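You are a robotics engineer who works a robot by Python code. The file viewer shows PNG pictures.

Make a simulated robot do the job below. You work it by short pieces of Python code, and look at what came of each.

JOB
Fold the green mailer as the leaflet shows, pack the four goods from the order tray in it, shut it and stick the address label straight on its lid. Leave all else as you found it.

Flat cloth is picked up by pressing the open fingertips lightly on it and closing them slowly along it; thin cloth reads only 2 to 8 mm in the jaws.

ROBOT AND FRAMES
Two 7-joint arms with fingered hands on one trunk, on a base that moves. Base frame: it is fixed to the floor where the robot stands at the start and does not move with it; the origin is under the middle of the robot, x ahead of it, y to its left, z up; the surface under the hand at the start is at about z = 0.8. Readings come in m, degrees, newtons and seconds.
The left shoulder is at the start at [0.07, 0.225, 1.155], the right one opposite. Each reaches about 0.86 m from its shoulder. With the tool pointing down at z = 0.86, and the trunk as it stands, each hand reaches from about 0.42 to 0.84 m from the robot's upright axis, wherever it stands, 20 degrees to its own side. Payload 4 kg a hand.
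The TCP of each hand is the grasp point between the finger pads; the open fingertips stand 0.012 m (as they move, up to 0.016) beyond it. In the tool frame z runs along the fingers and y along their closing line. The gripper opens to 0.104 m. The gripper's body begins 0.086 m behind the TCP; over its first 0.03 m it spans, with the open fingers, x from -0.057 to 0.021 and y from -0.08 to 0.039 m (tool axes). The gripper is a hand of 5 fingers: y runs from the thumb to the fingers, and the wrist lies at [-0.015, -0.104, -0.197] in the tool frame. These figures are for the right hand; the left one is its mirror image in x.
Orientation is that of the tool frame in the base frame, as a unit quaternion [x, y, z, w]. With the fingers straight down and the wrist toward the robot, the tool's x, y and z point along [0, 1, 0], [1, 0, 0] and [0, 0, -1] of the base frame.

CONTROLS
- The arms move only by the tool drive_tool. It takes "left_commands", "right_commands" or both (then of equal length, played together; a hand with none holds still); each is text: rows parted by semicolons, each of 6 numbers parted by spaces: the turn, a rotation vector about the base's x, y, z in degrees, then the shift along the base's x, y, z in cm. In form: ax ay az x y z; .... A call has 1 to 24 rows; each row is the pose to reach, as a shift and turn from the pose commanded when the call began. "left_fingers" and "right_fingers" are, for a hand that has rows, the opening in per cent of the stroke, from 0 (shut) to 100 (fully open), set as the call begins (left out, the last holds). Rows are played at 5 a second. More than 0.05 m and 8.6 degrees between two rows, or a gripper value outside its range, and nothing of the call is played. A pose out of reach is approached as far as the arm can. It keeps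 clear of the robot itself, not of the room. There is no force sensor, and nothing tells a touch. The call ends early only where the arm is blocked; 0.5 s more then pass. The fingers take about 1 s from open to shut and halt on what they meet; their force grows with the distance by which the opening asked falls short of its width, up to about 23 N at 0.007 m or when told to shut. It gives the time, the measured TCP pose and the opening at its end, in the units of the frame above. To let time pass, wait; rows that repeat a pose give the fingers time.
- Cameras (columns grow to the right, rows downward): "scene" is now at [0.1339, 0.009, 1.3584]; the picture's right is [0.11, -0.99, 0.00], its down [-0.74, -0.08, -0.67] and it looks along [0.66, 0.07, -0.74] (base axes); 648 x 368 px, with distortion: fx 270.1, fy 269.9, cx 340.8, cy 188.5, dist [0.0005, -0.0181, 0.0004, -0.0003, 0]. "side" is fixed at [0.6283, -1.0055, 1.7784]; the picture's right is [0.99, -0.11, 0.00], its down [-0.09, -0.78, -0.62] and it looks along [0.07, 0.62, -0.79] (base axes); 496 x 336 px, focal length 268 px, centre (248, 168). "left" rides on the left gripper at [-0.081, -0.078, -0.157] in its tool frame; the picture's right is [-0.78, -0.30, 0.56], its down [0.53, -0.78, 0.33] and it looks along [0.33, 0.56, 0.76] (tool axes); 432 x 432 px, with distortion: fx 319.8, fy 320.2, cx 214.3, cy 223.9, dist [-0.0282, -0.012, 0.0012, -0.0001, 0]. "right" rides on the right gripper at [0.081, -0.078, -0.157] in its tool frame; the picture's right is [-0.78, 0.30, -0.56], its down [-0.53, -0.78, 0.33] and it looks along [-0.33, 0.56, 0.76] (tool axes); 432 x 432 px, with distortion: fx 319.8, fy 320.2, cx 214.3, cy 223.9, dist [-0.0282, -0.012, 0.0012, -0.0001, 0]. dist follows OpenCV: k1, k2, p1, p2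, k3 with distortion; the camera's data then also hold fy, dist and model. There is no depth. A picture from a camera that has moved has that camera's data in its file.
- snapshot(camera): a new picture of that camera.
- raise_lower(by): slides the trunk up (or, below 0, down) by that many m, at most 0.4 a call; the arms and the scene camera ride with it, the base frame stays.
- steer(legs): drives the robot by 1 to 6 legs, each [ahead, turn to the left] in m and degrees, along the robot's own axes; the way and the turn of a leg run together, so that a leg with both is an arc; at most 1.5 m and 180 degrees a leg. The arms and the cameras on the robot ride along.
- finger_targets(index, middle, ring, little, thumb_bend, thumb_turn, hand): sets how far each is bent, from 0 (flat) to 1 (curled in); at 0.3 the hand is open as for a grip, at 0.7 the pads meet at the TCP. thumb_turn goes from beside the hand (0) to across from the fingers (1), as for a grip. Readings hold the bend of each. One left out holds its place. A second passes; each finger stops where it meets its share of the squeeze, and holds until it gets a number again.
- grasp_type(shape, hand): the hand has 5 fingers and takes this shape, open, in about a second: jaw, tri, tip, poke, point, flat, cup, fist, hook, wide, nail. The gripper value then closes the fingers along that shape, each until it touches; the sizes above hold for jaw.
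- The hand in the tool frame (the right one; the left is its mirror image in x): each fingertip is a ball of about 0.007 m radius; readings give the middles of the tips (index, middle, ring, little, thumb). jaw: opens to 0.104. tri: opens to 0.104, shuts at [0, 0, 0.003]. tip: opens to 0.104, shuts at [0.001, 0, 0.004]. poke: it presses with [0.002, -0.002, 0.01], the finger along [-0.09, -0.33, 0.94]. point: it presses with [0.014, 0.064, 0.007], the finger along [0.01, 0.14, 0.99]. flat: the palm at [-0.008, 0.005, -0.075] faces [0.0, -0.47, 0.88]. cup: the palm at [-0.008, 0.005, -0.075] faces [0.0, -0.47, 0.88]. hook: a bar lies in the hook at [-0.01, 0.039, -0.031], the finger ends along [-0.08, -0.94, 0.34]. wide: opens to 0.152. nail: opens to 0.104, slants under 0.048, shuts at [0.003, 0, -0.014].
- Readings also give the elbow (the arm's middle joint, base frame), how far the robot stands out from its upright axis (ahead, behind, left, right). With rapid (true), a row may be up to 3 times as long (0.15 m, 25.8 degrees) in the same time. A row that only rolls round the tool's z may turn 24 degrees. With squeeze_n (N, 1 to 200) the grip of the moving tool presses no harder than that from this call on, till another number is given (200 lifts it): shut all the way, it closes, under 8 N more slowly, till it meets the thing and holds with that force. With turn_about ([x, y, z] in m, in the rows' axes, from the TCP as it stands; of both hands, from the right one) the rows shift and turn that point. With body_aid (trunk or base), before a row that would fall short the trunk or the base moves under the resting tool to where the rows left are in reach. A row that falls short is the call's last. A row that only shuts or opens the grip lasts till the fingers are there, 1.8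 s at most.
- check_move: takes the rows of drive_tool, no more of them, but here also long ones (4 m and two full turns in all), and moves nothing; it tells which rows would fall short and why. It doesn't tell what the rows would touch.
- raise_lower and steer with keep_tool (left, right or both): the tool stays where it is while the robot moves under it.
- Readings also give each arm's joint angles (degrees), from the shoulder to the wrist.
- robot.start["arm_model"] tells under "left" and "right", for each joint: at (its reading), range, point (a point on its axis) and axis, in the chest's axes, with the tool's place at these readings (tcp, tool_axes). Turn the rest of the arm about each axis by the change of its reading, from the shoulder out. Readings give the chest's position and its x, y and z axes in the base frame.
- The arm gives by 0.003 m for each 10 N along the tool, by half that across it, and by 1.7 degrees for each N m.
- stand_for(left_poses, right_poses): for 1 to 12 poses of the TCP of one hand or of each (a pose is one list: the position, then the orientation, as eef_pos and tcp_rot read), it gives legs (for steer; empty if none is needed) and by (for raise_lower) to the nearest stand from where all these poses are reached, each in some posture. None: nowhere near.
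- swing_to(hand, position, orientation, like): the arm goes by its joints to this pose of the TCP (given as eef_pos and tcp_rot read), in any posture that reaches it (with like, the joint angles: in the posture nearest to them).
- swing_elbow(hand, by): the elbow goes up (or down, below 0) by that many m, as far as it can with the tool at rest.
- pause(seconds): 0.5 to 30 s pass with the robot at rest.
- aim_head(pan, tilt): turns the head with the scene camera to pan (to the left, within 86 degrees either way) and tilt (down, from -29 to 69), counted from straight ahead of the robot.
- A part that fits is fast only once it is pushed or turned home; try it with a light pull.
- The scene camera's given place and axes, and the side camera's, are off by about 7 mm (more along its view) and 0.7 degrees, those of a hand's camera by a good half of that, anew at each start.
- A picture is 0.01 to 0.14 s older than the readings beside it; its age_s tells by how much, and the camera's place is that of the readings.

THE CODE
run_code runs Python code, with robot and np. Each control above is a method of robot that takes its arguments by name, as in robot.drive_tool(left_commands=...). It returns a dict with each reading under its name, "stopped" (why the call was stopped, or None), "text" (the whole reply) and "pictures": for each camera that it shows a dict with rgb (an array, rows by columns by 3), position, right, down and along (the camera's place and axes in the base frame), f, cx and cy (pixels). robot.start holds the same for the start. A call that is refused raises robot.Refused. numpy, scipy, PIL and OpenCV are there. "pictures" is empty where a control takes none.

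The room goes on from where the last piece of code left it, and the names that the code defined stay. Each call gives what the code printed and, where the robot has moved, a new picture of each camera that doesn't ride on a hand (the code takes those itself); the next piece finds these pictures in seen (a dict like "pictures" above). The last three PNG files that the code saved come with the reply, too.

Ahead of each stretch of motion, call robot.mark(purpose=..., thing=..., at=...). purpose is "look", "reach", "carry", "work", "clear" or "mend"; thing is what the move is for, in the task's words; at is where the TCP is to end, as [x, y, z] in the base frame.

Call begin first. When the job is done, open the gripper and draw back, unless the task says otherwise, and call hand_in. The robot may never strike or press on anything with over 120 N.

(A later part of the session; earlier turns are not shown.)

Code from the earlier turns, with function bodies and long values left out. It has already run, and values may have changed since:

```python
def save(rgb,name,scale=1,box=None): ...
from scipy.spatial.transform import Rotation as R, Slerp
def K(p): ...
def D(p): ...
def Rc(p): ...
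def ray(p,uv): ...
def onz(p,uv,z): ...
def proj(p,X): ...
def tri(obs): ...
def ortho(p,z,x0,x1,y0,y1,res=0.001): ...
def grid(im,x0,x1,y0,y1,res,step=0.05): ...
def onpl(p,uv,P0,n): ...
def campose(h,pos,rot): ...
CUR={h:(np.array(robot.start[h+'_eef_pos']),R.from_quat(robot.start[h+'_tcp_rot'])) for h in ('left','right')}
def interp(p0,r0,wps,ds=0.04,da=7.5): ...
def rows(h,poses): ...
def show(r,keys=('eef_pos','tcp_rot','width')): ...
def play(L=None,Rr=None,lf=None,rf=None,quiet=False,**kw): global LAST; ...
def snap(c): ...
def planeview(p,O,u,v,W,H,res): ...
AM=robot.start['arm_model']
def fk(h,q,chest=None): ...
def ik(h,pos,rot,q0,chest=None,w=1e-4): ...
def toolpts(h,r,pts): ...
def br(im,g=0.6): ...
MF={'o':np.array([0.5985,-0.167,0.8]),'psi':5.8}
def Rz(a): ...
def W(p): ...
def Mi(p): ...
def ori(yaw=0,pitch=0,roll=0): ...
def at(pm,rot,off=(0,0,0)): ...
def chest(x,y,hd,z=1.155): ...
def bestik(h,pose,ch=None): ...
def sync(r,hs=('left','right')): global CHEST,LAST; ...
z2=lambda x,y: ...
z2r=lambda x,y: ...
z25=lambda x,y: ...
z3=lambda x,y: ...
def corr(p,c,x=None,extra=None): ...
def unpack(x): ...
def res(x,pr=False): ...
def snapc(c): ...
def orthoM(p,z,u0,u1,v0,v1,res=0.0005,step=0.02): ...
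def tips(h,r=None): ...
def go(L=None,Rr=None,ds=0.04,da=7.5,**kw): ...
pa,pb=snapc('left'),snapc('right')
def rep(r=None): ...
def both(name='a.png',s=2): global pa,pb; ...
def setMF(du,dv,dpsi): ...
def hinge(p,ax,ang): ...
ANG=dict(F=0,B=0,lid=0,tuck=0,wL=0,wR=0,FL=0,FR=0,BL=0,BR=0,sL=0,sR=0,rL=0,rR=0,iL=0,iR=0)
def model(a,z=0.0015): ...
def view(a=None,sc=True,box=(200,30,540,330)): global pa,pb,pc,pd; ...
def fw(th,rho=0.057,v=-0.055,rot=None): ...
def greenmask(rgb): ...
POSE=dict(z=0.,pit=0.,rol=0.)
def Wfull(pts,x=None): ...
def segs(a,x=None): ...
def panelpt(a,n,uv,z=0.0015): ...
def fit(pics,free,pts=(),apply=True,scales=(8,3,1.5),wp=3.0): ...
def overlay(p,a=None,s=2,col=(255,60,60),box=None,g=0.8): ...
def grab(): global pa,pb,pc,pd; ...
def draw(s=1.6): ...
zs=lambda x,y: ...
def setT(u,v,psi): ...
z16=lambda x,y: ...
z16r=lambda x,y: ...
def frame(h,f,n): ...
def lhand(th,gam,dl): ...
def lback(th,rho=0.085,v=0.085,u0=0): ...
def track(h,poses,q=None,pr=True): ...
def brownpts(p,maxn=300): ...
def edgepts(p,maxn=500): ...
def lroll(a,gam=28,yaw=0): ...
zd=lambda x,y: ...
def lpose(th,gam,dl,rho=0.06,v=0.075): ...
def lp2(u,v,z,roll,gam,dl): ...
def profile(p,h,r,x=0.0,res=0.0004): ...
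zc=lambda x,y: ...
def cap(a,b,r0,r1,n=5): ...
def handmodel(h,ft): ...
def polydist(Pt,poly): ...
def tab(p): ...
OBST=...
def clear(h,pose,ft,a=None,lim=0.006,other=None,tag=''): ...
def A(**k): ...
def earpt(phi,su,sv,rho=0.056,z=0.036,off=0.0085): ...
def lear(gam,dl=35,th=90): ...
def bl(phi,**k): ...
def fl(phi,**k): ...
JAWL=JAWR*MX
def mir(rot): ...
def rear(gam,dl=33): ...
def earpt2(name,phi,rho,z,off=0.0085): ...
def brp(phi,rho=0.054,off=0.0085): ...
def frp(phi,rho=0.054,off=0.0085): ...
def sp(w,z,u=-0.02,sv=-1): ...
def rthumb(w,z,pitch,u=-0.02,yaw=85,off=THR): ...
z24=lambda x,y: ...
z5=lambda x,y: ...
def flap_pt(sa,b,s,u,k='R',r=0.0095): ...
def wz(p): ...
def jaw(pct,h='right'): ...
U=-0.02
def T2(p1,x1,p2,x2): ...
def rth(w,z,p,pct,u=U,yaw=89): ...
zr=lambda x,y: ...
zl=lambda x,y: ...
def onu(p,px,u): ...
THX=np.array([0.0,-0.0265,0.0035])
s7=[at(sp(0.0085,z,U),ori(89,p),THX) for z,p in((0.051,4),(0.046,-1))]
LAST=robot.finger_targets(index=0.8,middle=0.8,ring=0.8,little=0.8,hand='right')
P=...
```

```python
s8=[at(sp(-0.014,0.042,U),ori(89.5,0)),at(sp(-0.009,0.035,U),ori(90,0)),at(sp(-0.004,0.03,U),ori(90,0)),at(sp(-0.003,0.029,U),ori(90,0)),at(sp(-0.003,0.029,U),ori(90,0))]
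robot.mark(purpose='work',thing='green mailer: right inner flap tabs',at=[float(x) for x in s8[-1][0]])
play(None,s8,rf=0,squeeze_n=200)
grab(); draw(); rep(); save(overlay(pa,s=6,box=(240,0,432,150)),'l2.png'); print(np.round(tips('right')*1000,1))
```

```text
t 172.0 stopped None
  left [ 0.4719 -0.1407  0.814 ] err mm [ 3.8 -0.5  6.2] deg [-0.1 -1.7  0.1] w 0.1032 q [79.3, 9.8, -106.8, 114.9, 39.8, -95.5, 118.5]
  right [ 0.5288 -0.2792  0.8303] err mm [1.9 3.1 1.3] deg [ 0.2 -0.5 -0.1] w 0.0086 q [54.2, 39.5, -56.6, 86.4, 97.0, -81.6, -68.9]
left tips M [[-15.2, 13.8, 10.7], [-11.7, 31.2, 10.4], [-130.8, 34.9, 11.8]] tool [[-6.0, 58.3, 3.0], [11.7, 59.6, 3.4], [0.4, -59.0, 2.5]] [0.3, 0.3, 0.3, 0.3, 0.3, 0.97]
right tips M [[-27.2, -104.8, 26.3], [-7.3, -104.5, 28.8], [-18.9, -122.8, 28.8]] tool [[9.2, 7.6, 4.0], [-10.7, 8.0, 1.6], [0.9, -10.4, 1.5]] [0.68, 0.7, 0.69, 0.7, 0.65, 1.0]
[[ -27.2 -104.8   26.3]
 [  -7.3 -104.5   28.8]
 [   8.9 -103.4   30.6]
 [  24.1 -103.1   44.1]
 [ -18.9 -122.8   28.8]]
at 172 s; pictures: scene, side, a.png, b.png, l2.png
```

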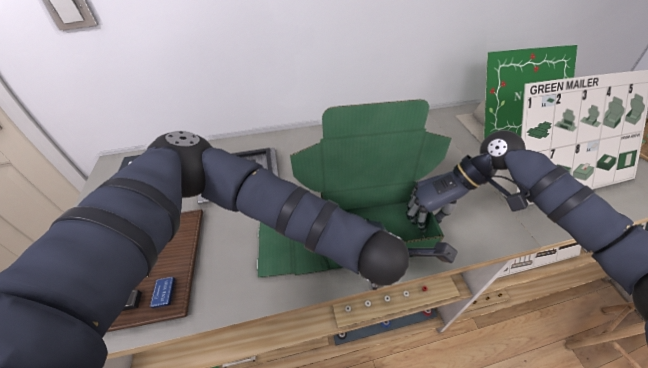

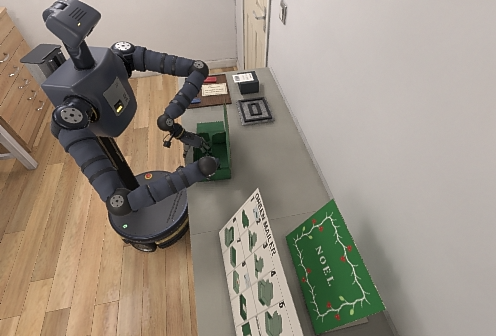

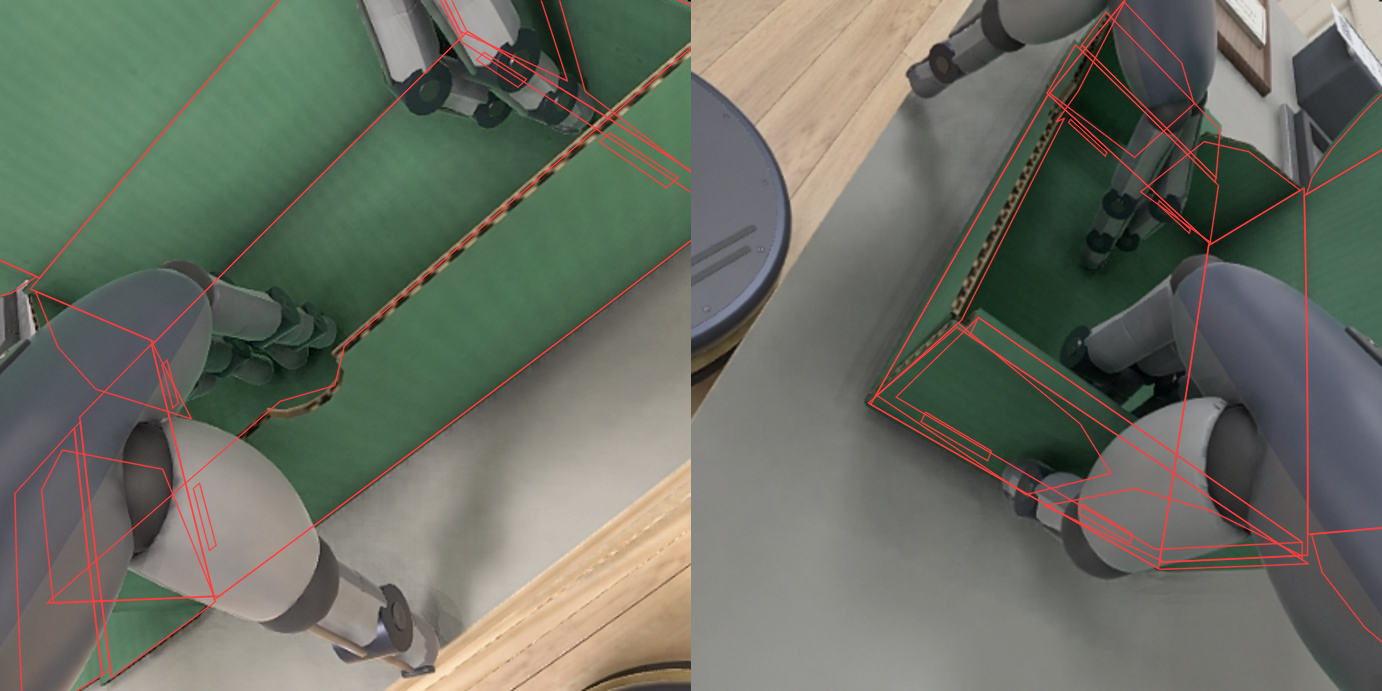

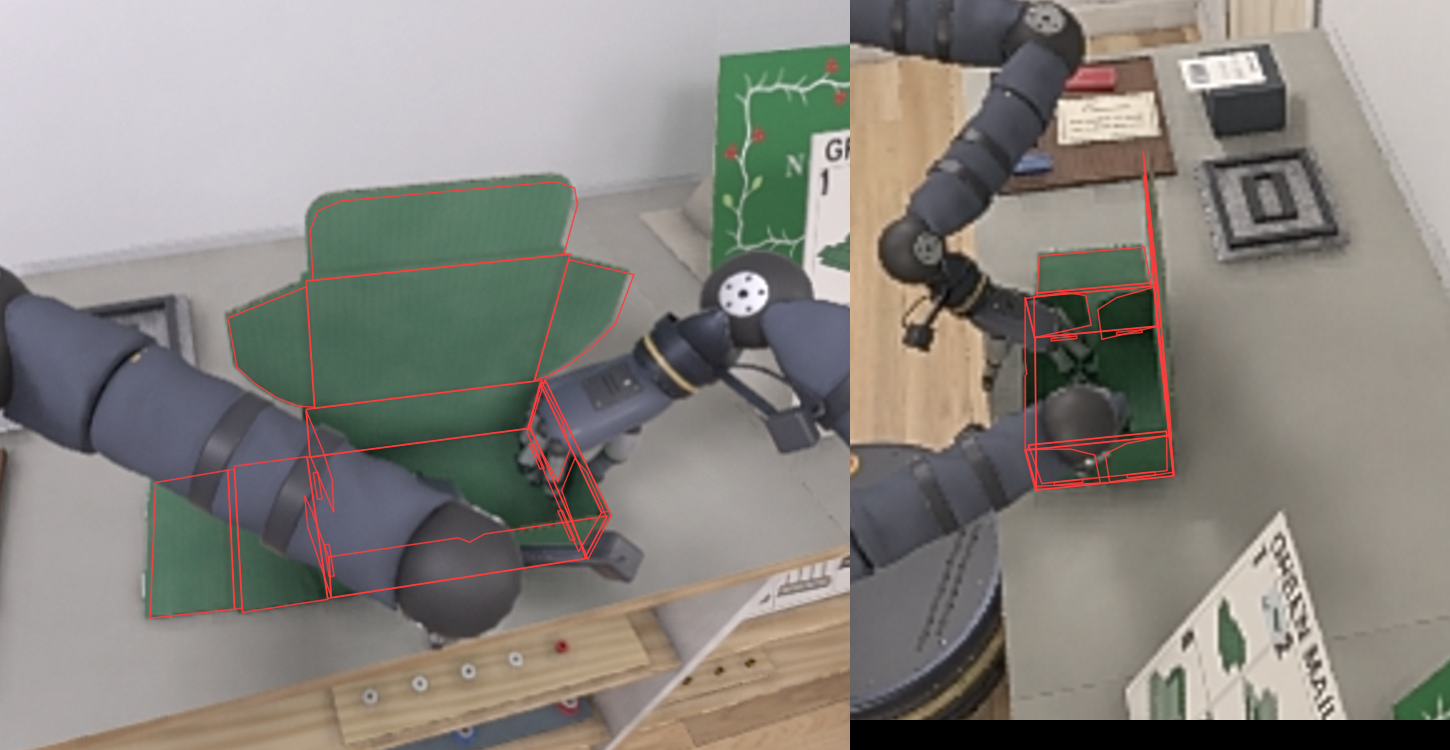

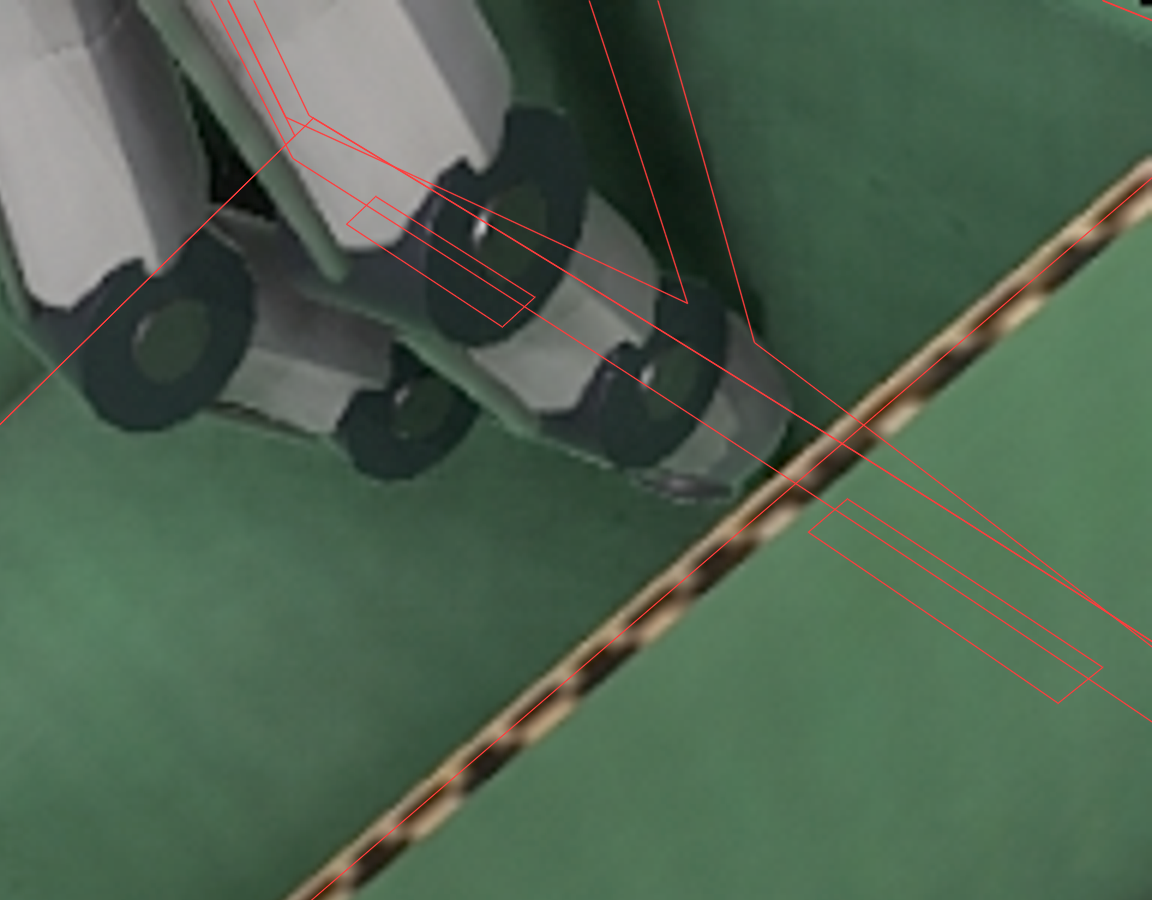

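```python
print({k:np.round(v,3).tolist() for k,v in OBST.items()})
def lth(w,z,p,pct,u=-0.02,yaw=-88,roll=0): return at(sp(w,z,u,1),ori(yaw,p,roll),jaw(pct,'left')[4])
def lfg(w,z,p,pct,u=-0.02,yaw=-88): # middle of index+middle tips (tool x 0)
    t=jaw(pct,'left')[1].copy(); t[0]=0; return at(sp(w,z,u,1),ori(yaw,p),t)
ANG.update(sR=90,rR=90,iR=90,FR=90,BR=90)
cand=[lth(0.17,0.04,52,100,yaw=-80),lth(0.12,0.04,52,100,yaw=-80),lth(0.09,0.075,55,100,yaw=-85),lth(0.04,0.108,55,100),lth(0.0,0.112,55,100),lfg(0.11,0.11,58,30),lfg(0.0,0.113,58,30),lfg(-0.027,0.099,40,30),lfg(-0.039,0.052,0,30),at(sp(-0.003,0.03,-0.02,1),ori(-90,0))]
Lup=[at((-0.066,0.036,0.05),ori(-8,2)),at((-0.066,0.05,0.10),ori(-12,6)),at((-0.05,0.14,0.135),ori(-35,20)),at((-0.03,0.24,0.12),ori(-65,40))]
track('left',Lup+cand)
for P in cand[:2]+cand[5:6]: clear('left',P,JAWL,A(sL=20),tag='')
```

```text
{'leaf': [[0.565, -0.544, 0.803], [0.609, -0.972, 0.803], [0.758, -0.956, 1.061], [0.714, -0.528, 1.061]], 'leaf2': [[0.565, -0.544, 0.803], [0.714, -0.528, 1.061], [0.755, -0.525, 0.803]], 'gray': [[0.714, 0.057, 0.825], [0.903, 0.076, 0.825], [0.881, 0.299, 0.825], [0.692, 0.281, 0.825]], 'tray': [[0.408, 0.208, 0.83], [0.672, 0.234, 0.83], [0.64, 0.557, 0.83], [0.376, 0.531, 0.83]], 'disp': [[0.698, 0.322, 0.89], [0.867, 0.338, 0.89], [0.853, 0.488, 0.89], [0.683, 0.471, 0.89]], 'table': [[0.511, -1.174, 0.799], [1.111, -1.115, 0.799], [0.941, 0.607, 0.799], [0.341, 0.548, 0.799]]}
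[  82   12 -106  119   40  -97  118] e0.000 elbow [-0.02  0.33  0.31] wrist [-0.174  0.066  0.243]
[  88   15 -103  126   42 -100  116] e0.000 elbow [-0.01  0.34  0.34] wrist [-0.185  0.091  0.285]
[ 113   36 -132  142   19  -65  113] e0.028 elbow [-0.05  0.47  0.46] wrist [-0.148  0.23   0.289]
[ 108   88 -145  134 -106  -13  170] e0.003 elbow [-0.23  0.68  0.35] wrist [-0.107  0.431  0.204]
[  91   75 -145  119 -118  -46  170] e0.048 elbow [-0.17  0.64  0.34] wrist [-0.089  0.446  0.115]
[  93   67 -145  119 -112  -44  170] e0.029 elbow [-0.13  0.62  0.35] wrist [-0.071  0.408  0.124]
[  97   63 -145  121 -110  -44  170] e0.037 elbow [-0.11  0.6   0.36] wrist [-0.065  0.382  0.148]
[ 104   55 -145  123 -101  -43  170] e0.032 elbow [-0.08  0.57  0.39] wrist [-0.051  0.338  0.184]
[ 105   47 -145  121  -95  -45  170] e0.022 elbow [-0.06  0.53  0.4 ] wrist [-0.04   0.303  0.189]
[  87   69 -145  114 -122  -58  170] e0.063 elbow [-0.14  0.62  0.33] wrist [-0.081  0.441  0.089]
[  92   51 -145  114 -108  -54  170] e0.029 elbow [-0.07  0.55  0.35] wrist [-0.048  0.349  0.111]
[ 102   48 -145  119  -97  -31  170] e0.018 elbow [-0.06  0.53  0.39] wrist [-0.036  0.314  0.173]
[ 116   26 -145  114  -71    6  170] e0.001 elbow [-0.04  0.42  0.48] wrist [-0.008  0.207  0.253]
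[ 112   28 -144  112  -73    6  165] e0.000 elbow [-0.03  0.43  0.45] wrist [-0.005  0.22   0.227]
 
 iL/th -9; iL/thT -5
at 172 s; pictures: none, as the robot has not moved
```

```python
am=robot.start['arm_model']['left']; print([j['range'] for j in am['joints']] if 'joints' in am else am)
pl=lambda P:[float(x) for x in P[0]]+[float(x) for x in P[1].as_quat()]
Rhold=at((-0.015,-0.048,0.007),ori(90,-3))
r=robot.stand_for(left_poses=[pl(P) for P in cand],right_poses=[pl(Rhold)]*len(cand)); print(r['text'])
print([ (k,LAST[k]) for k in LAST if 'chest' in k or 'base' in k or 'robot' in k])
```

```text
{'at': [32.73, 53.35, 0.24, 119.63, 55.39, -103.46, 23.94], 'range': [[-66.0, 170.0], [-23.0, 147.0], [-147.0, 147.0], [2.0, 144.0], [-164.0, 164.0], [-115.0, 115.0], [-172.0, 172.0]], 'point': [[0.0698, 0.1549, 0.0001], [0.0698, 0.2249, 0.0001], [0.1018, 0.3043, -0.0496], [0.1931, 0.4897, -0.1547], [0.2636, 0.4645, -0.0865], [0.3837, 0.3813, 0.0654], [0.4168, 0.3813, 0.0215]], 'axis': [[0.0, -1.0, -0.0001], [0.8411, -0.0001, 0.5409], [-0.3229, -0.8023, 0.502], [0.4375, -0.5969, -0.6726], [-0.5698, 0.3946, -0.7208], [-0.3241, -0.914, -0.2441], [-0.6018, 0.0001, 0.7986]], 'slides': [False, False, False, False, False, False, False], 'tcp': [0.4881, 0.3663, -0.1318], 'tool_axes': [[0.0, 1.0, -0.0001], [1.0, 0.0, 0.0], [0.0, -0.0001, -1.0]]}
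legs: []
by: 0.0
[('robot x, y, heading', [0.0746, -0.0117, -14.2]), ('chest position', [0.0731, -0.008, 1.1492]), ('chest axes', [[0.9694, -0.2455, 0.0011], [0.2455, 0.9694, -0.0009], [-0.0008, 0.0012, 1.0]])]
at 172 s; pictures: scene, side
```

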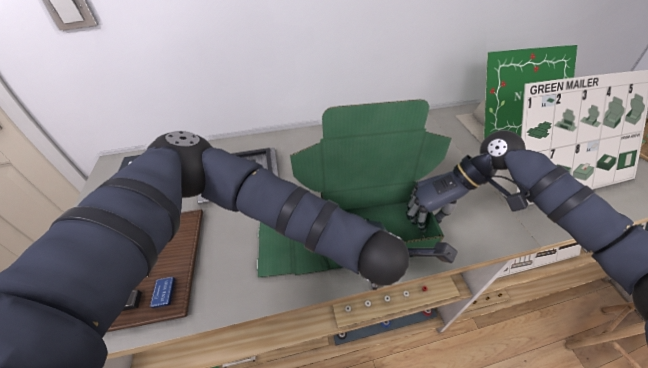

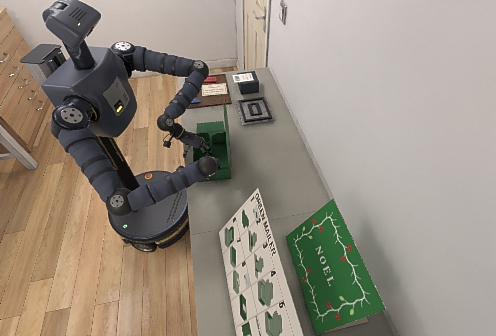

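```python
print(AM['right']['at'],AM['right']['range'])
rng=np.random.default_rng(0)
def sols(h,P,n=40,chest=None):
    rg=np.array(AM[h]['range']); out=[]
    for i in range(n):
        q,e=ik(h,P[0],P[1],rng.uniform(rg[:,0],rg[:,1]),chest,w=1e-5)
        if e<0.001: out.append(q)
    out.sort(key=lambda q:-np.min(np.minimum(q-rg[:,0],rg[:,1]-q)))
    return out
for i in (1,4,5,7,9):
    print('pose',i)
    for q in sols('left',cand[i],40)[:7]:
        pts_=fk('left',q)[2]; print('  ',np.round(q).astype(int),'elbow',np.round(Mi(pts_[3]),2))
print('shoulders',Mi(fk('left',LAST['left_joint angles'])[2][1]),Mi(fk('right',LAST['right_joint angles'])[2][1]))
```

```text
[86.61, 25.87, -59.65, 113.22, 59.04, -111.07, 71.63] [[-66.0, 170.0], [-23.0, 147.0], [-147.0, 147.0], [2.0, 144.0], [-164.0, 164.0], [-115.0, 115.0], [-172.0, 172.0]]
pose 1
   [ -7  19  12 113 103 -70 -70] elbow [-0.33  0.48  0.05]
   [ -8  21  11 113 104 -68 -70] elbow [-0.33  0.49  0.05]
   [ -8  23   9 113 106 -65 -71] elbow [-0.33  0.5   0.06]
   [ -9  28   6 113 110 -61 -73] elbow [-0.33  0.52  0.07]
   [ 51  75 -91 113  28  34  30] elbow [-0.18  0.64  0.29]
   [ -8  22  10 113 -75  66 109] elbow [-0.33  0.49  0.05]
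   [ -9  26   8 113 -72  63 108] elbow [-0.33  0.51  0.06]
pose 4
   [  8  15  -4 115  93 -65 -56] elbow [-0.26  0.43  0.04]
   [ 14  36 -22 115 111 -41 -62] elbow [-0.21  0.53  0.1 ]
   [ 69  60 -98 115  35  24  33] elbow [-0.11  0.59  0.29]
   [ 59  60 -85 115  20  21  45] elbow [-0.12  0.59  0.27]
   [ 59  60 -85 115  19  21  46] elbow [-0.12  0.59  0.27]
   [ 57  60 -83 115  17  21  48] elbow [-0.12  0.59  0.26]
   [ 56  60 -82 115  15  21  49] elbow [-0.12  0.59  0.26]
pose 5
   [ 55  76 -97 104  21  54  37] elbow [-0.18  0.65  0.3 ]
   [ -7  29  11 104 -57  74  99] elbow [-0.32  0.53  0.07]
   [ 32  75 -70 104  12  52  44] elbow [-0.2   0.65  0.27]
   [ -8  50  -7 104 -34  58  82] elbow [-0.29  0.61  0.14]
   [ -6  56 -13 104 -25  55  75] elbow [-0.27  0.63  0.17]
   [ -3  62 -21 104 -17  53  68] elbow [-0.26  0.64  0.19]
   [ 10  70 -41 104  -1  51  55] elbow [-0.23  0.65  0.24]
pose 7
   [  6   8   2 114  78 -80 -56] elbow [-0.28  0.4   0.03]
   [  6  23  -9 114  87 -65 -54] elbow [-0.26  0.47  0.06]
   [  7  27 -12 114  89 -60 -54] elbow [-0.25  0.49  0.07]
   [ 17  47 -34 114 105 -38 -58] elbow [-0.2   0.57  0.14]
   [ 40  59 -64 114 133 -22 -76] elbow [-0.15  0.59  0.22]
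   [ 64  61 -94 114  -5  16  67] elbow [-0.12  0.59  0.28]
   [ 12  39 -23 114 -82  48 125] elbow [-0.22  0.54  0.1 ]
pose 9
   [ 70  46 -90 112  78 -45 -10] elbow [-0.06  0.52  0.28]
   [ 59  45 -77 112  75 -53 -13] elbow [-0.08  0.52  0.24]
   [ 27  26 -32 112  58 -85 -27] elbow [-0.16  0.45  0.1 ]
   [  95   41 -121  112   87  -26   -6] elbow [-0.04  0.49  0.37]
   [  23   20  -26  112 -126   91  149] elbow [-0.18  0.43  0.08]
   [  22   18  -24  112 -127   93  147] elbow [-0.19  0.42  0.07]
   [ 102   38 -130  112   90  -19   -6] elbow [-0.03  0.48  0.4 ]
shoulders [-0.3431  0.3647  0.3573] [-0.4621 -0.0693  0.357 ]
at 172 s; pictures: none, as the robot has not moved
```

```python
print(np.round(Mi(CUR['left'][0])*1000,1))
Lw=[at((-0.074,0.028,0.05),ori(-8,1)),at((-0.075,0.045,0.105),ori(-14,6)),at((-0.06,0.14,0.135),ori(-38,18)),at((-0.04,0.24,0.13),ori(-64,36)),lth(0.19,0.05,52,100,yaw=-82)]
Lp=interp(*CUR['left'],Lw,0.045,8.0); print(len(Lp))
r=robot.check_move(left_commands=rows('left',Lp)); print(r['text']); print([k for k in r])
rest=[Lp[i] for i in range(2,len(Lp),3)]+[Lp[-1]]+cand[1:]
r=robot.check_move(left_commands=rows('left',rest)); print(r['text'])
```

```text
[-76.1  27.7   7.8]
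15
left hand would fall short: row 6, 7, 8, 9, 10, 11, 12, 13, 14, 15 (row 6: joint 4 at its end (1 is at the shoulder); short by 0.007 m and 2.0 degrees; another posture of the arm reaches the last pose; with body_aid the robot looks for a place from which the rows are in reach)
left fingertips at the last pose, as now bent (base frame): [[0.526, 0.068, 0.942], [0.543, 0.071, 0.942], [0.559, 0.075, 0.945], [0.571, 0.094, 0.954], [0.52, 0.141, 0.85]]
['stopped', 'text', 'left hand would fall short', 'left fingertips at the last pose, as now bent (base frame)', 'pictures']
left hand would fall short: row 2, 3, 4, 5, 6, 7, 8, 9 (row 2: joint 4 at its end (1 is at the shoulder); short by 0.008 m and 2.0 degrees; another posture of the arm reaches the last pose; with body_aid the robot looks for a place from which the rows are in reach)
left fingertips at the last pose, as now bent (base frame): [[0.519, -0.111, 0.827], [0.536, -0.11, 0.827], [0.553, -0.111, 0.83], [0.568, -0.108, 0.849], [0.523, 0.007, 0.828]]
at 172 s; pictures: scene, side
```

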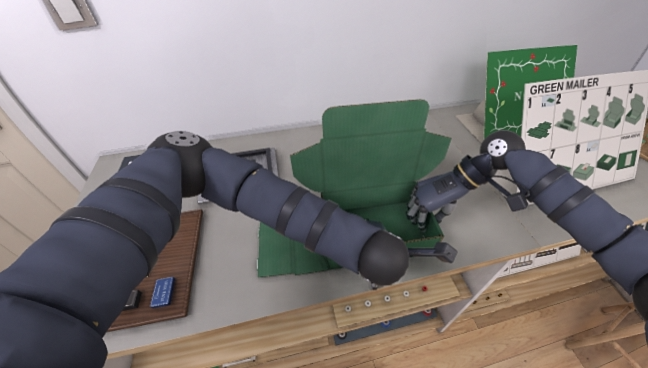

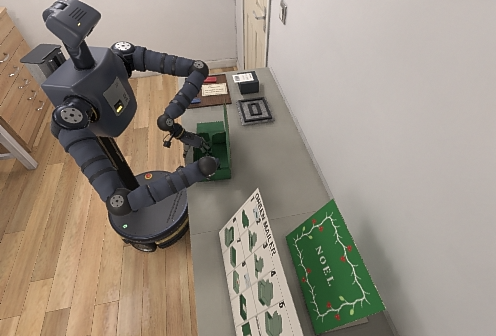

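```python
def chk(L=None,Rr=None,**kw):
    a=dict(kw)
    if L: a['left_commands']=rows('left',L)
    if Rr: a['right_commands']=rows('right',Rr)
    r=robot.check_move(**a); print('\n'.join(l for l in r['text'].split('\n') if 'fingertips at' not in l)); return r
for nm,mid in (('a',[at((-0.045,0.07,0.115),ori(-40,18)),at((-0.025,0.15,0.12),ori(-66,36)),at((-0.02,0.23,0.125),ori(-80,48))]),
               ('b',[at((-0.035,0.09,0.115),ori(-35,28)),at((-0.02,0.17,0.125),ori(-60,45)),at((-0.02,0.24,0.125),ori(-76,52))]),
               ('c',[at((-0.035,0.05,0.11),ori(-50,8)),at((-0.02,0.12,0.115),ori(-80,20)),at((-0.02,0.22,0.12),ori(-85,40))])):
    Lw=[at((-0.074,0.028,0.05),ori(-8,1)),at((-0.068,0.035,0.10),ori(-16,6))]+mid+[lth(0.19,0.05,52,100,yaw=-82)]
    Lp=interp(*CUR['left'],Lw,0.045,8.3); print(nm,len(Lp)); chk(Lp)
    chk([Lp[i] for i in range(2,len(Lp),3)]+[Lp[-1]]+cand[1:])
```

```text
a 16
every row is in reach
every row is in reach
b 15
every row is in reach
every row is in reach
c 17
every row is in reach
every row is in reach
at 172 s; pictures: scene, side
```

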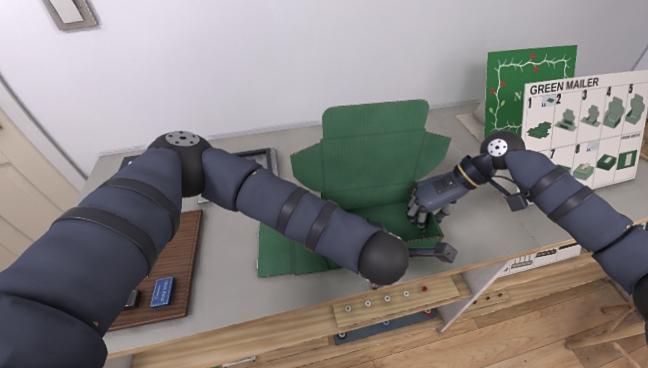

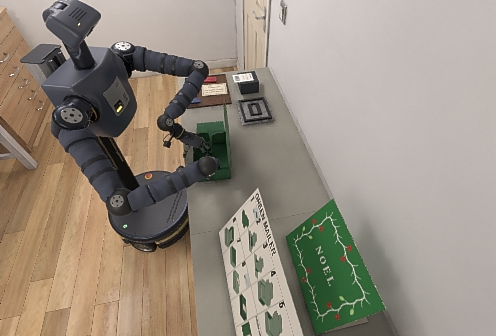

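```python
Lw=[at((-0.074,0.028,0.05),ori(-8,1)),at((-0.068,0.035,0.10),ori(-16,6)),at((-0.04,0.085,0.122),ori(-37,24)),at((-0.022,0.17,0.135),ori(-62,42)),at((-0.02,0.25,0.13),ori(-77,50)),lth(0.19,0.055,52,100,yaw=-84)]
Lp=interp(*CUR['left'],Lw,0.045,8.3); print(len(Lp)); chk(Lp)
for i,P in enumerate(Lp): clear('left',P,JAWL,lim=0.01,other=(CUR['right'],jaw(8)),tag=str(i))
def tiltR(th,P0=None):
    P0=P0 or at(sp(-0.003,0.029,U),ori(90,0))
    piv=W(sp(0.0015,0.0,U)); ax=Rz(MF['psi']).apply([1,0,0]); Rt=R.from_rotvec(ax*np.radians(th))
    return (piv+Rt.apply(P0[0]-piv),Rt*P0[1])
print(np.round(Mi(tiltR(16)[0])*1000,1),(tiltR(16)[1]*ori(90,16).inv()).magnitude())
track('right',[tiltR(8),tiltR(16)])
```

```text
15
every row is in reach
0 
1 
2 
3 
4 
5 
6 
7 
8 
9 
10 
11 
12 
13 
14 
[ -20.  -123.7   29.1] 5.862962117572736e-17
[ 51  40 -53  81 103 -82 -76] e0.000 elbow [-0.31 -0.32  0.2 ] wrist [-0.005 -0.251  0.21 ]
[ 48  39 -50  76 110 -83 -83] e0.000 elbow [-0.31 -0.31  0.19] wrist [-0.005 -0.279  0.19 ]
at 172 s; pictures: scene, side
```

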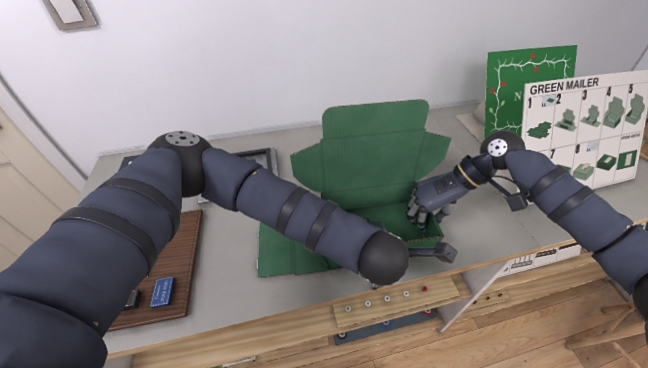

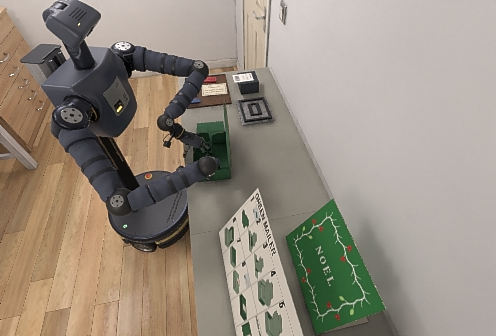

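```python
Rp=[CUR['right']]*11+[tiltR(t) for t in (3,7,11,15)]
robot.mark(purpose='reach',thing='green mailer: left side panel',at=[float(x) for x in Lp[-1][0]])
play(Lp,Rp)
grab(); POSE.update(rol=12,z=24.6); ANG.update(F=89,B=88); draw(); rep()
```

```text
t 177.4 stopped None
  left [0.5266 0.109  0.9026] err mm [ 3.5  1.8 -0.1] deg [ 0.2 -0.2  0.1] w 0.1031 q [-15.3, 53.9, 3.5, 109.8, -38.5, 54.7, 90.1]
  right [ 0.5275 -0.29    0.8307] err mm [ 0.5 -0.1  1.5] deg [ 0.1 -0.3  0.1] w 0.0078 q [49.2, 39.8, -50.1, 77.7, 109.4, -83.4, -81.1]
left tips M [[-14.8, 236.9, 146.5], [2.2, 237.7, 146.4], [-16.0, 310.1, 54.7]] tool [[-6.0, 58.3, 3.0], [11.0, 58.7, 3.9], [0.4, -59.0, 2.5]] [0.3, 0.3, 0.3, 0.3, 0.3, 0.97]
right tips M [[-26.1, -115.5, 27.3], [-8.9, -113.6, 32.1], [-20.6, -132.7, 27.2]] tool [[6.6, 6.6, 5.3], [-10.6, 9.6, 1.2], [1.1, -10.0, 0.9]] [0.68, 0.7, 0.7, 0.7, 0.65, 1.0]
at 177 s; pictures: scene, side, a.png, b.png
```

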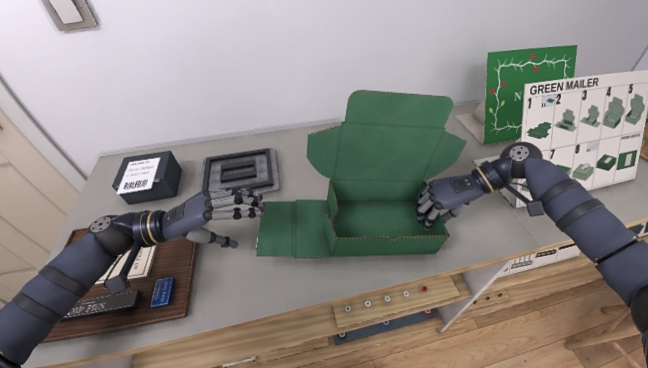

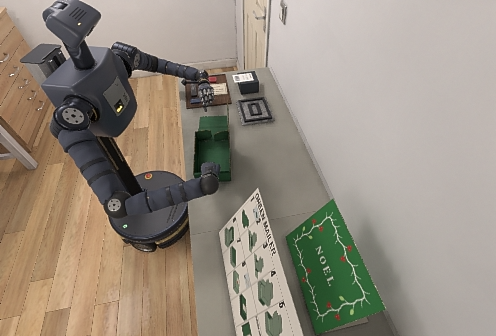

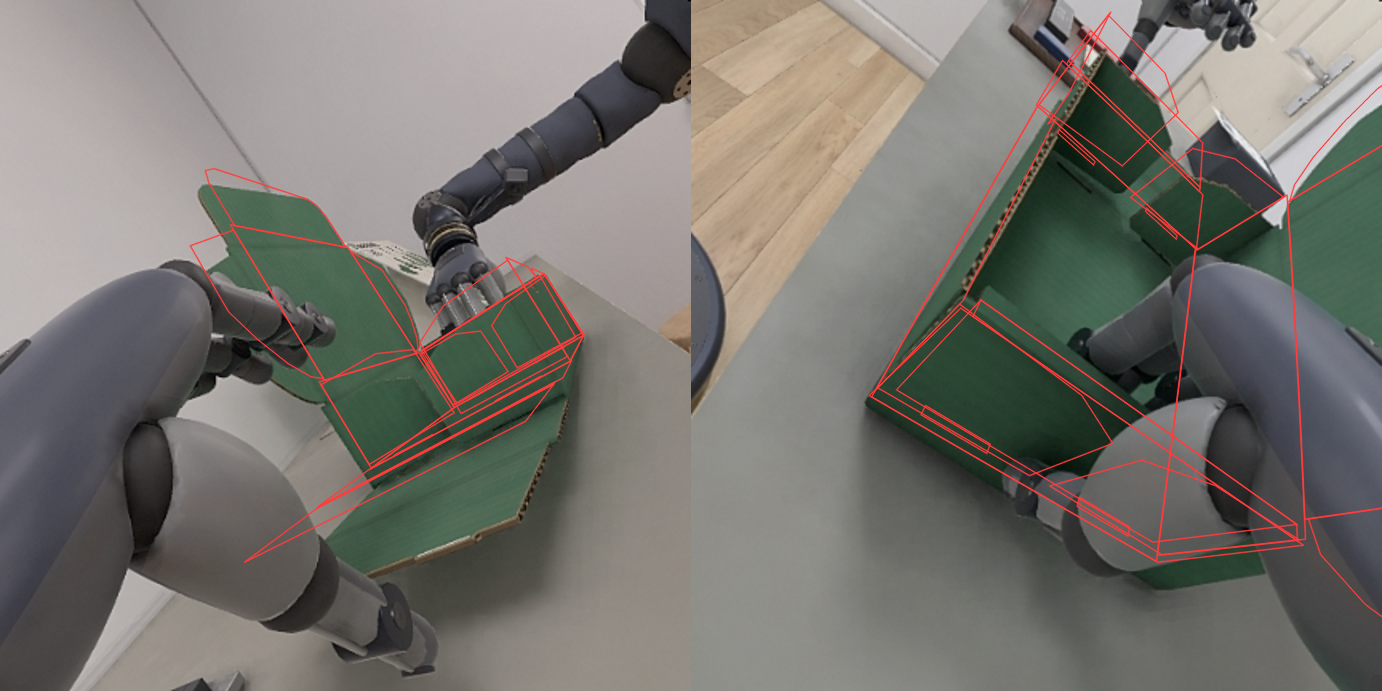

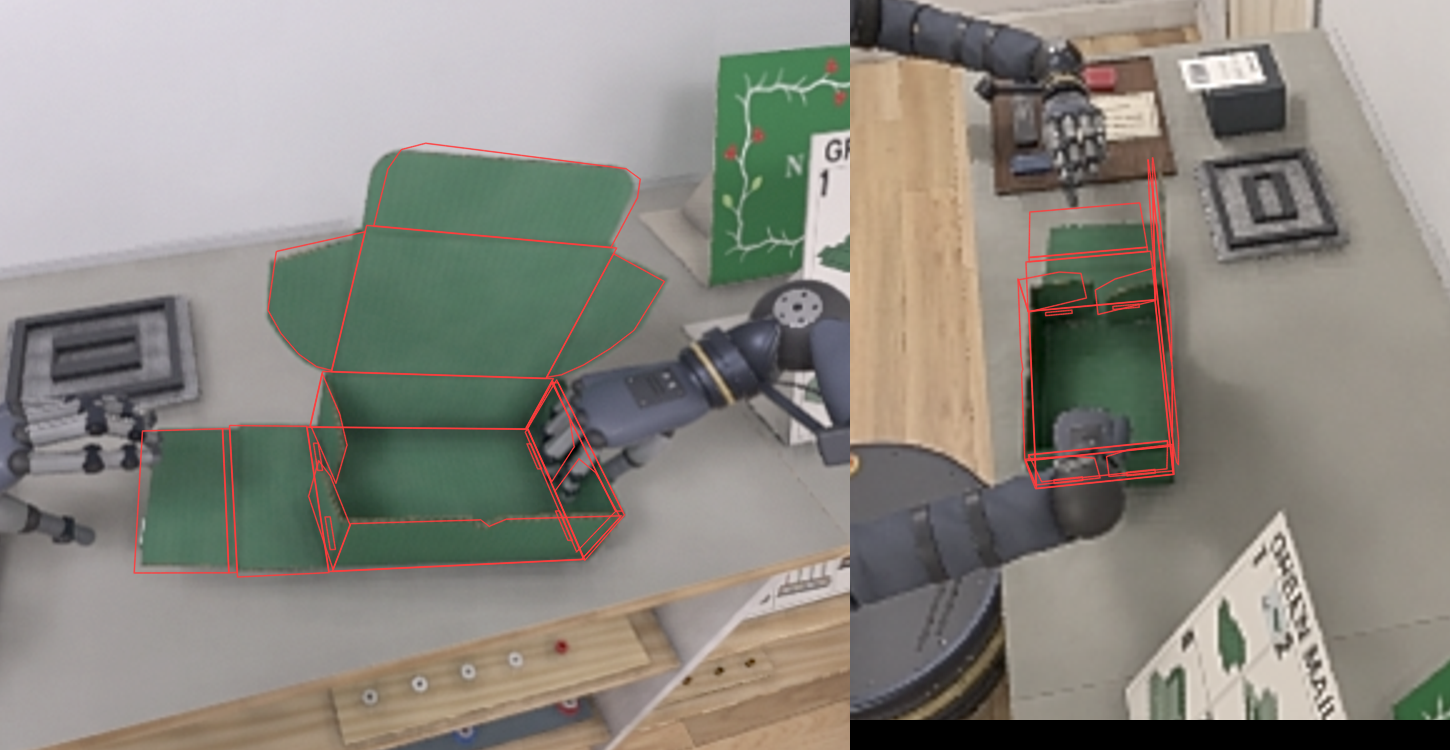

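```python
pts=[(pa,'iL',(-0.0705,0.2695),z16(521,517)),(pa,'sL',(-0.078,0.192),z16(557,440)),(pa,'base',(-0.078,0.1185),z16(569,398)),(pa,'B',(0.1505,0.1155),z16(322,405)),(pb,'F',(-0.15,-0.1155),z16r(962,297)),(pb,'F',(-0.15,0.1155),z16r(1100,52)),(pb,'base',(-0.078,-0.1195,0),z16r(866,403)),(pc,'iL',(-0.0705,0.2695),zc(141,565)),(pc,'iL',(0.0705,0.2695),zc(149,431))]
MFsave=(MF['o'].copy(),MF['psi'])
d=fit([pa,pb,pc],['u','v','psi','z','rol','pit','sL','lid'],pts,wp=5)
draw()
for uv in ((-0.0705,0.2695),(0,0.2695),(0.0705,0.2695),(-0.02,0.24),(0,0.1185),(-0.077,-0.1185),(0.077,-0.1185)):
    n='iL' if uv[1]>0.19 else 'base'; print(uv,np.round(Mi(Wfull(panelpt(ANG,n,uv)))*1000,1))
```

```text
{'u': 7.0, 'v': -2.6, 'psi': -2.9, 'z': 14.4, 'rol': 8.2, 'pit': -0.9, 'sL': 0.4, 'lid': -0.8}
box in table frame [-43.7  -3.8] -7.4
(-0.0705, 0.2695) [-71.1 266.4  54.1]
(0, 0.2695) [ -0.6 266.4  55.1]
(0.0705, 0.2695) [ 69.9 266.4  56.2]
(-0.02, 0.24) [-20.5 237.2  50.4]
(0, 0.1185) [ -0.3 117.1  32.7]
(-0.077, -0.1185) [ -76.8 -117.5   -2.1]
(0.077, -0.1185) [  77.2 -117.5    0.2]
at 177 s; pictures: a.png, b.png
```

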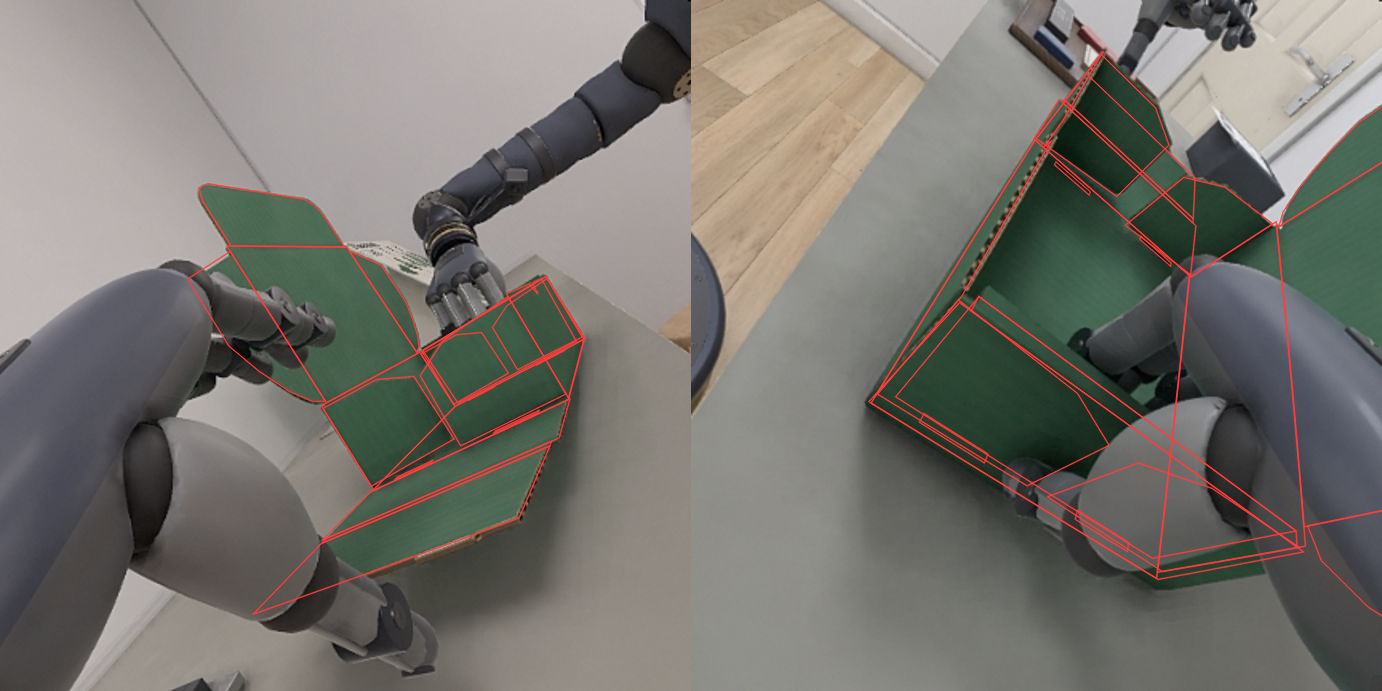

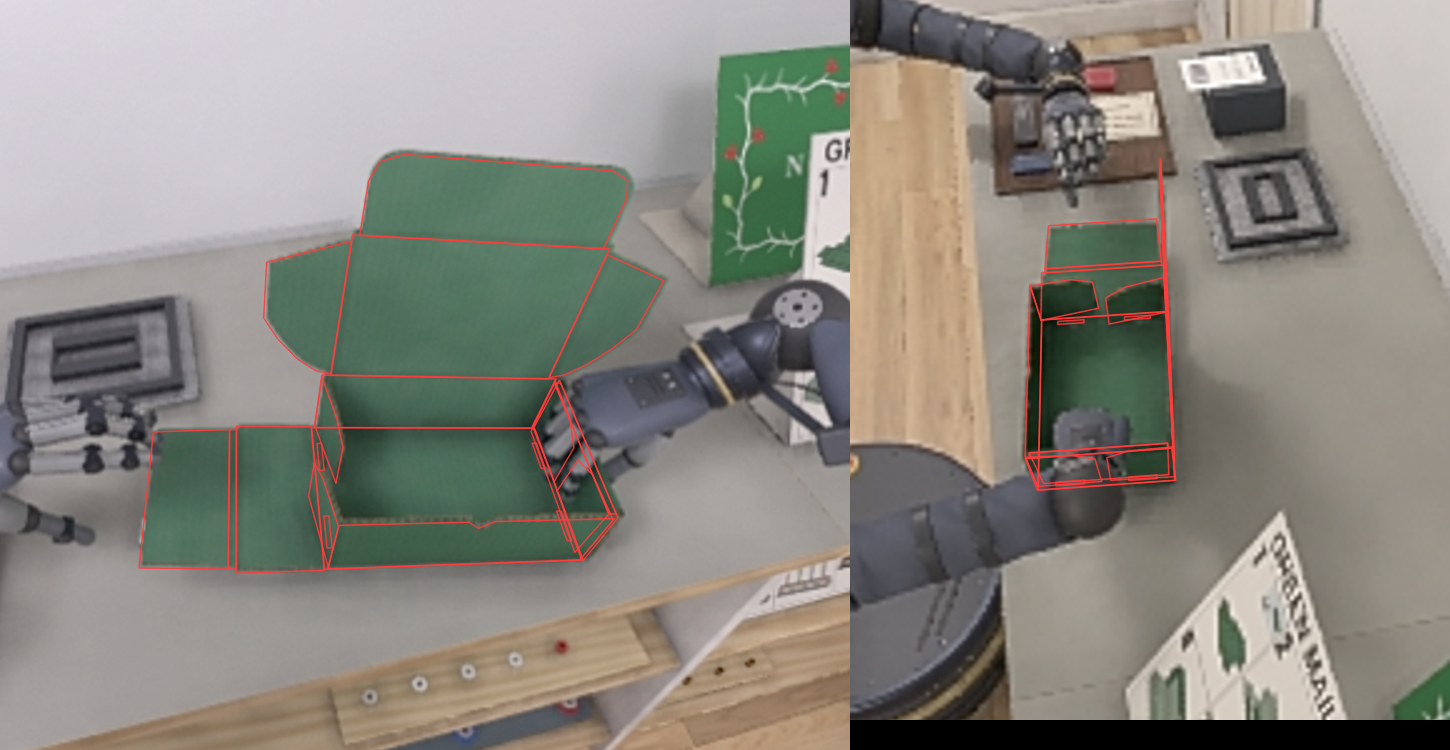

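```python
R00=Rp[0]
Lp=[lth(0.178,0.034,54,100,yaw=-85),lth(0.155,0.024,55,100,yaw=-85),lth(0.125,0.027,55,100,yaw=-85),lth(0.12,0.03,55,100,yaw=-85)]
Rq=[CUR['right']]*3+[Rp[12],(R00[0]+[0,0,0.001],R00[1])]
for P in Lp: clear('left',P,JAWL,lim=0.006)
chk(Lp+[Lp[-1]],Rq)
chk([Lp[-1]]+[lth(0.09,0.075,55,100,yaw=-86),lth(0.04,0.108,55,100),lth(0.0,0.112,55,100),lfg(0.11,0.11,58,30),lfg(0.0,0.113,58,30),lfg(-0.027,0.099,40,30),lfg(-0.039,0.052,0,30),at(sp(-0.003,0.03,-0.02,1),ori(-90,0))])
```

```text
iL/th -4
 iL/thenar 6; iL/th -8
every row is in reach
every row is in reach
at 177 s; pictures: scene, side
```

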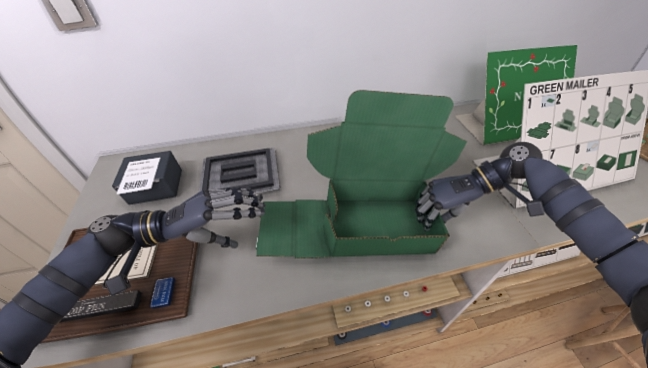

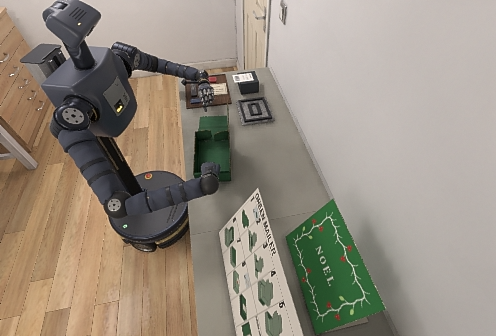

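```python
Lp=[lth(0.178,0.032,54,100,yaw=-85),lth(0.155,0.021,55,100,yaw=-85),lth(0.128,0.021,55,100,yaw=-85),lth(0.118,0.022,55,100,yaw=-85)]
robot.mark(purpose='reach',thing='green mailer: left side panel',at=[float(x) for x in Lp[-1][0]])
play(Lp,Rq)
grab(); POSE.update(rol=1,z=2,pit=0); ANG.update(sL=18); draw(); rep()
```

```text
t 178.8 stopped None
  left [0.5418 0.0353 0.8728] err mm [ 0.9 -0.7  1.3] deg [-0.1  0.1 -0. ] w 0.1031 q [0.1, 44.6, -12.2, 102.5, -44.6, 55.1, 89.4]
  right [ 0.5277 -0.2837  0.8296] err mm [ 0.8 -1.4 -0.4] deg [-0.2 -0.2 -0.5] w 0.0073 q [53.9, 39.6, -56.1, 86.3, 96.3, -82.1, -68.5]
left tips M [[-19.0, 167.6, 118.9], [-2.0, 168.1, 118.7], [-19.1, 236.7, 22.3]] tool [[-6.0, 58.3, 3.0], [11.0, 58.7, 3.9], [0.1, -60.3, 1.8]] [0.3, 0.3, 0.3, 0.3, 0.3, 0.97]
right tips M [[-27.1, -108.9, 26.2], [-10.8, -107.0, 28.8], [-20.9, -127.9, 27.4]] tool [[6.5, 6.9, 3.3], [-9.9, 8.1, 0.8], [1.0, -12.4, 2.2]] [0.69, 0.71, 0.71, 0.71, 0.65, 1.0]
at 179 s; pictures: scene, side, a.png, b.png
```

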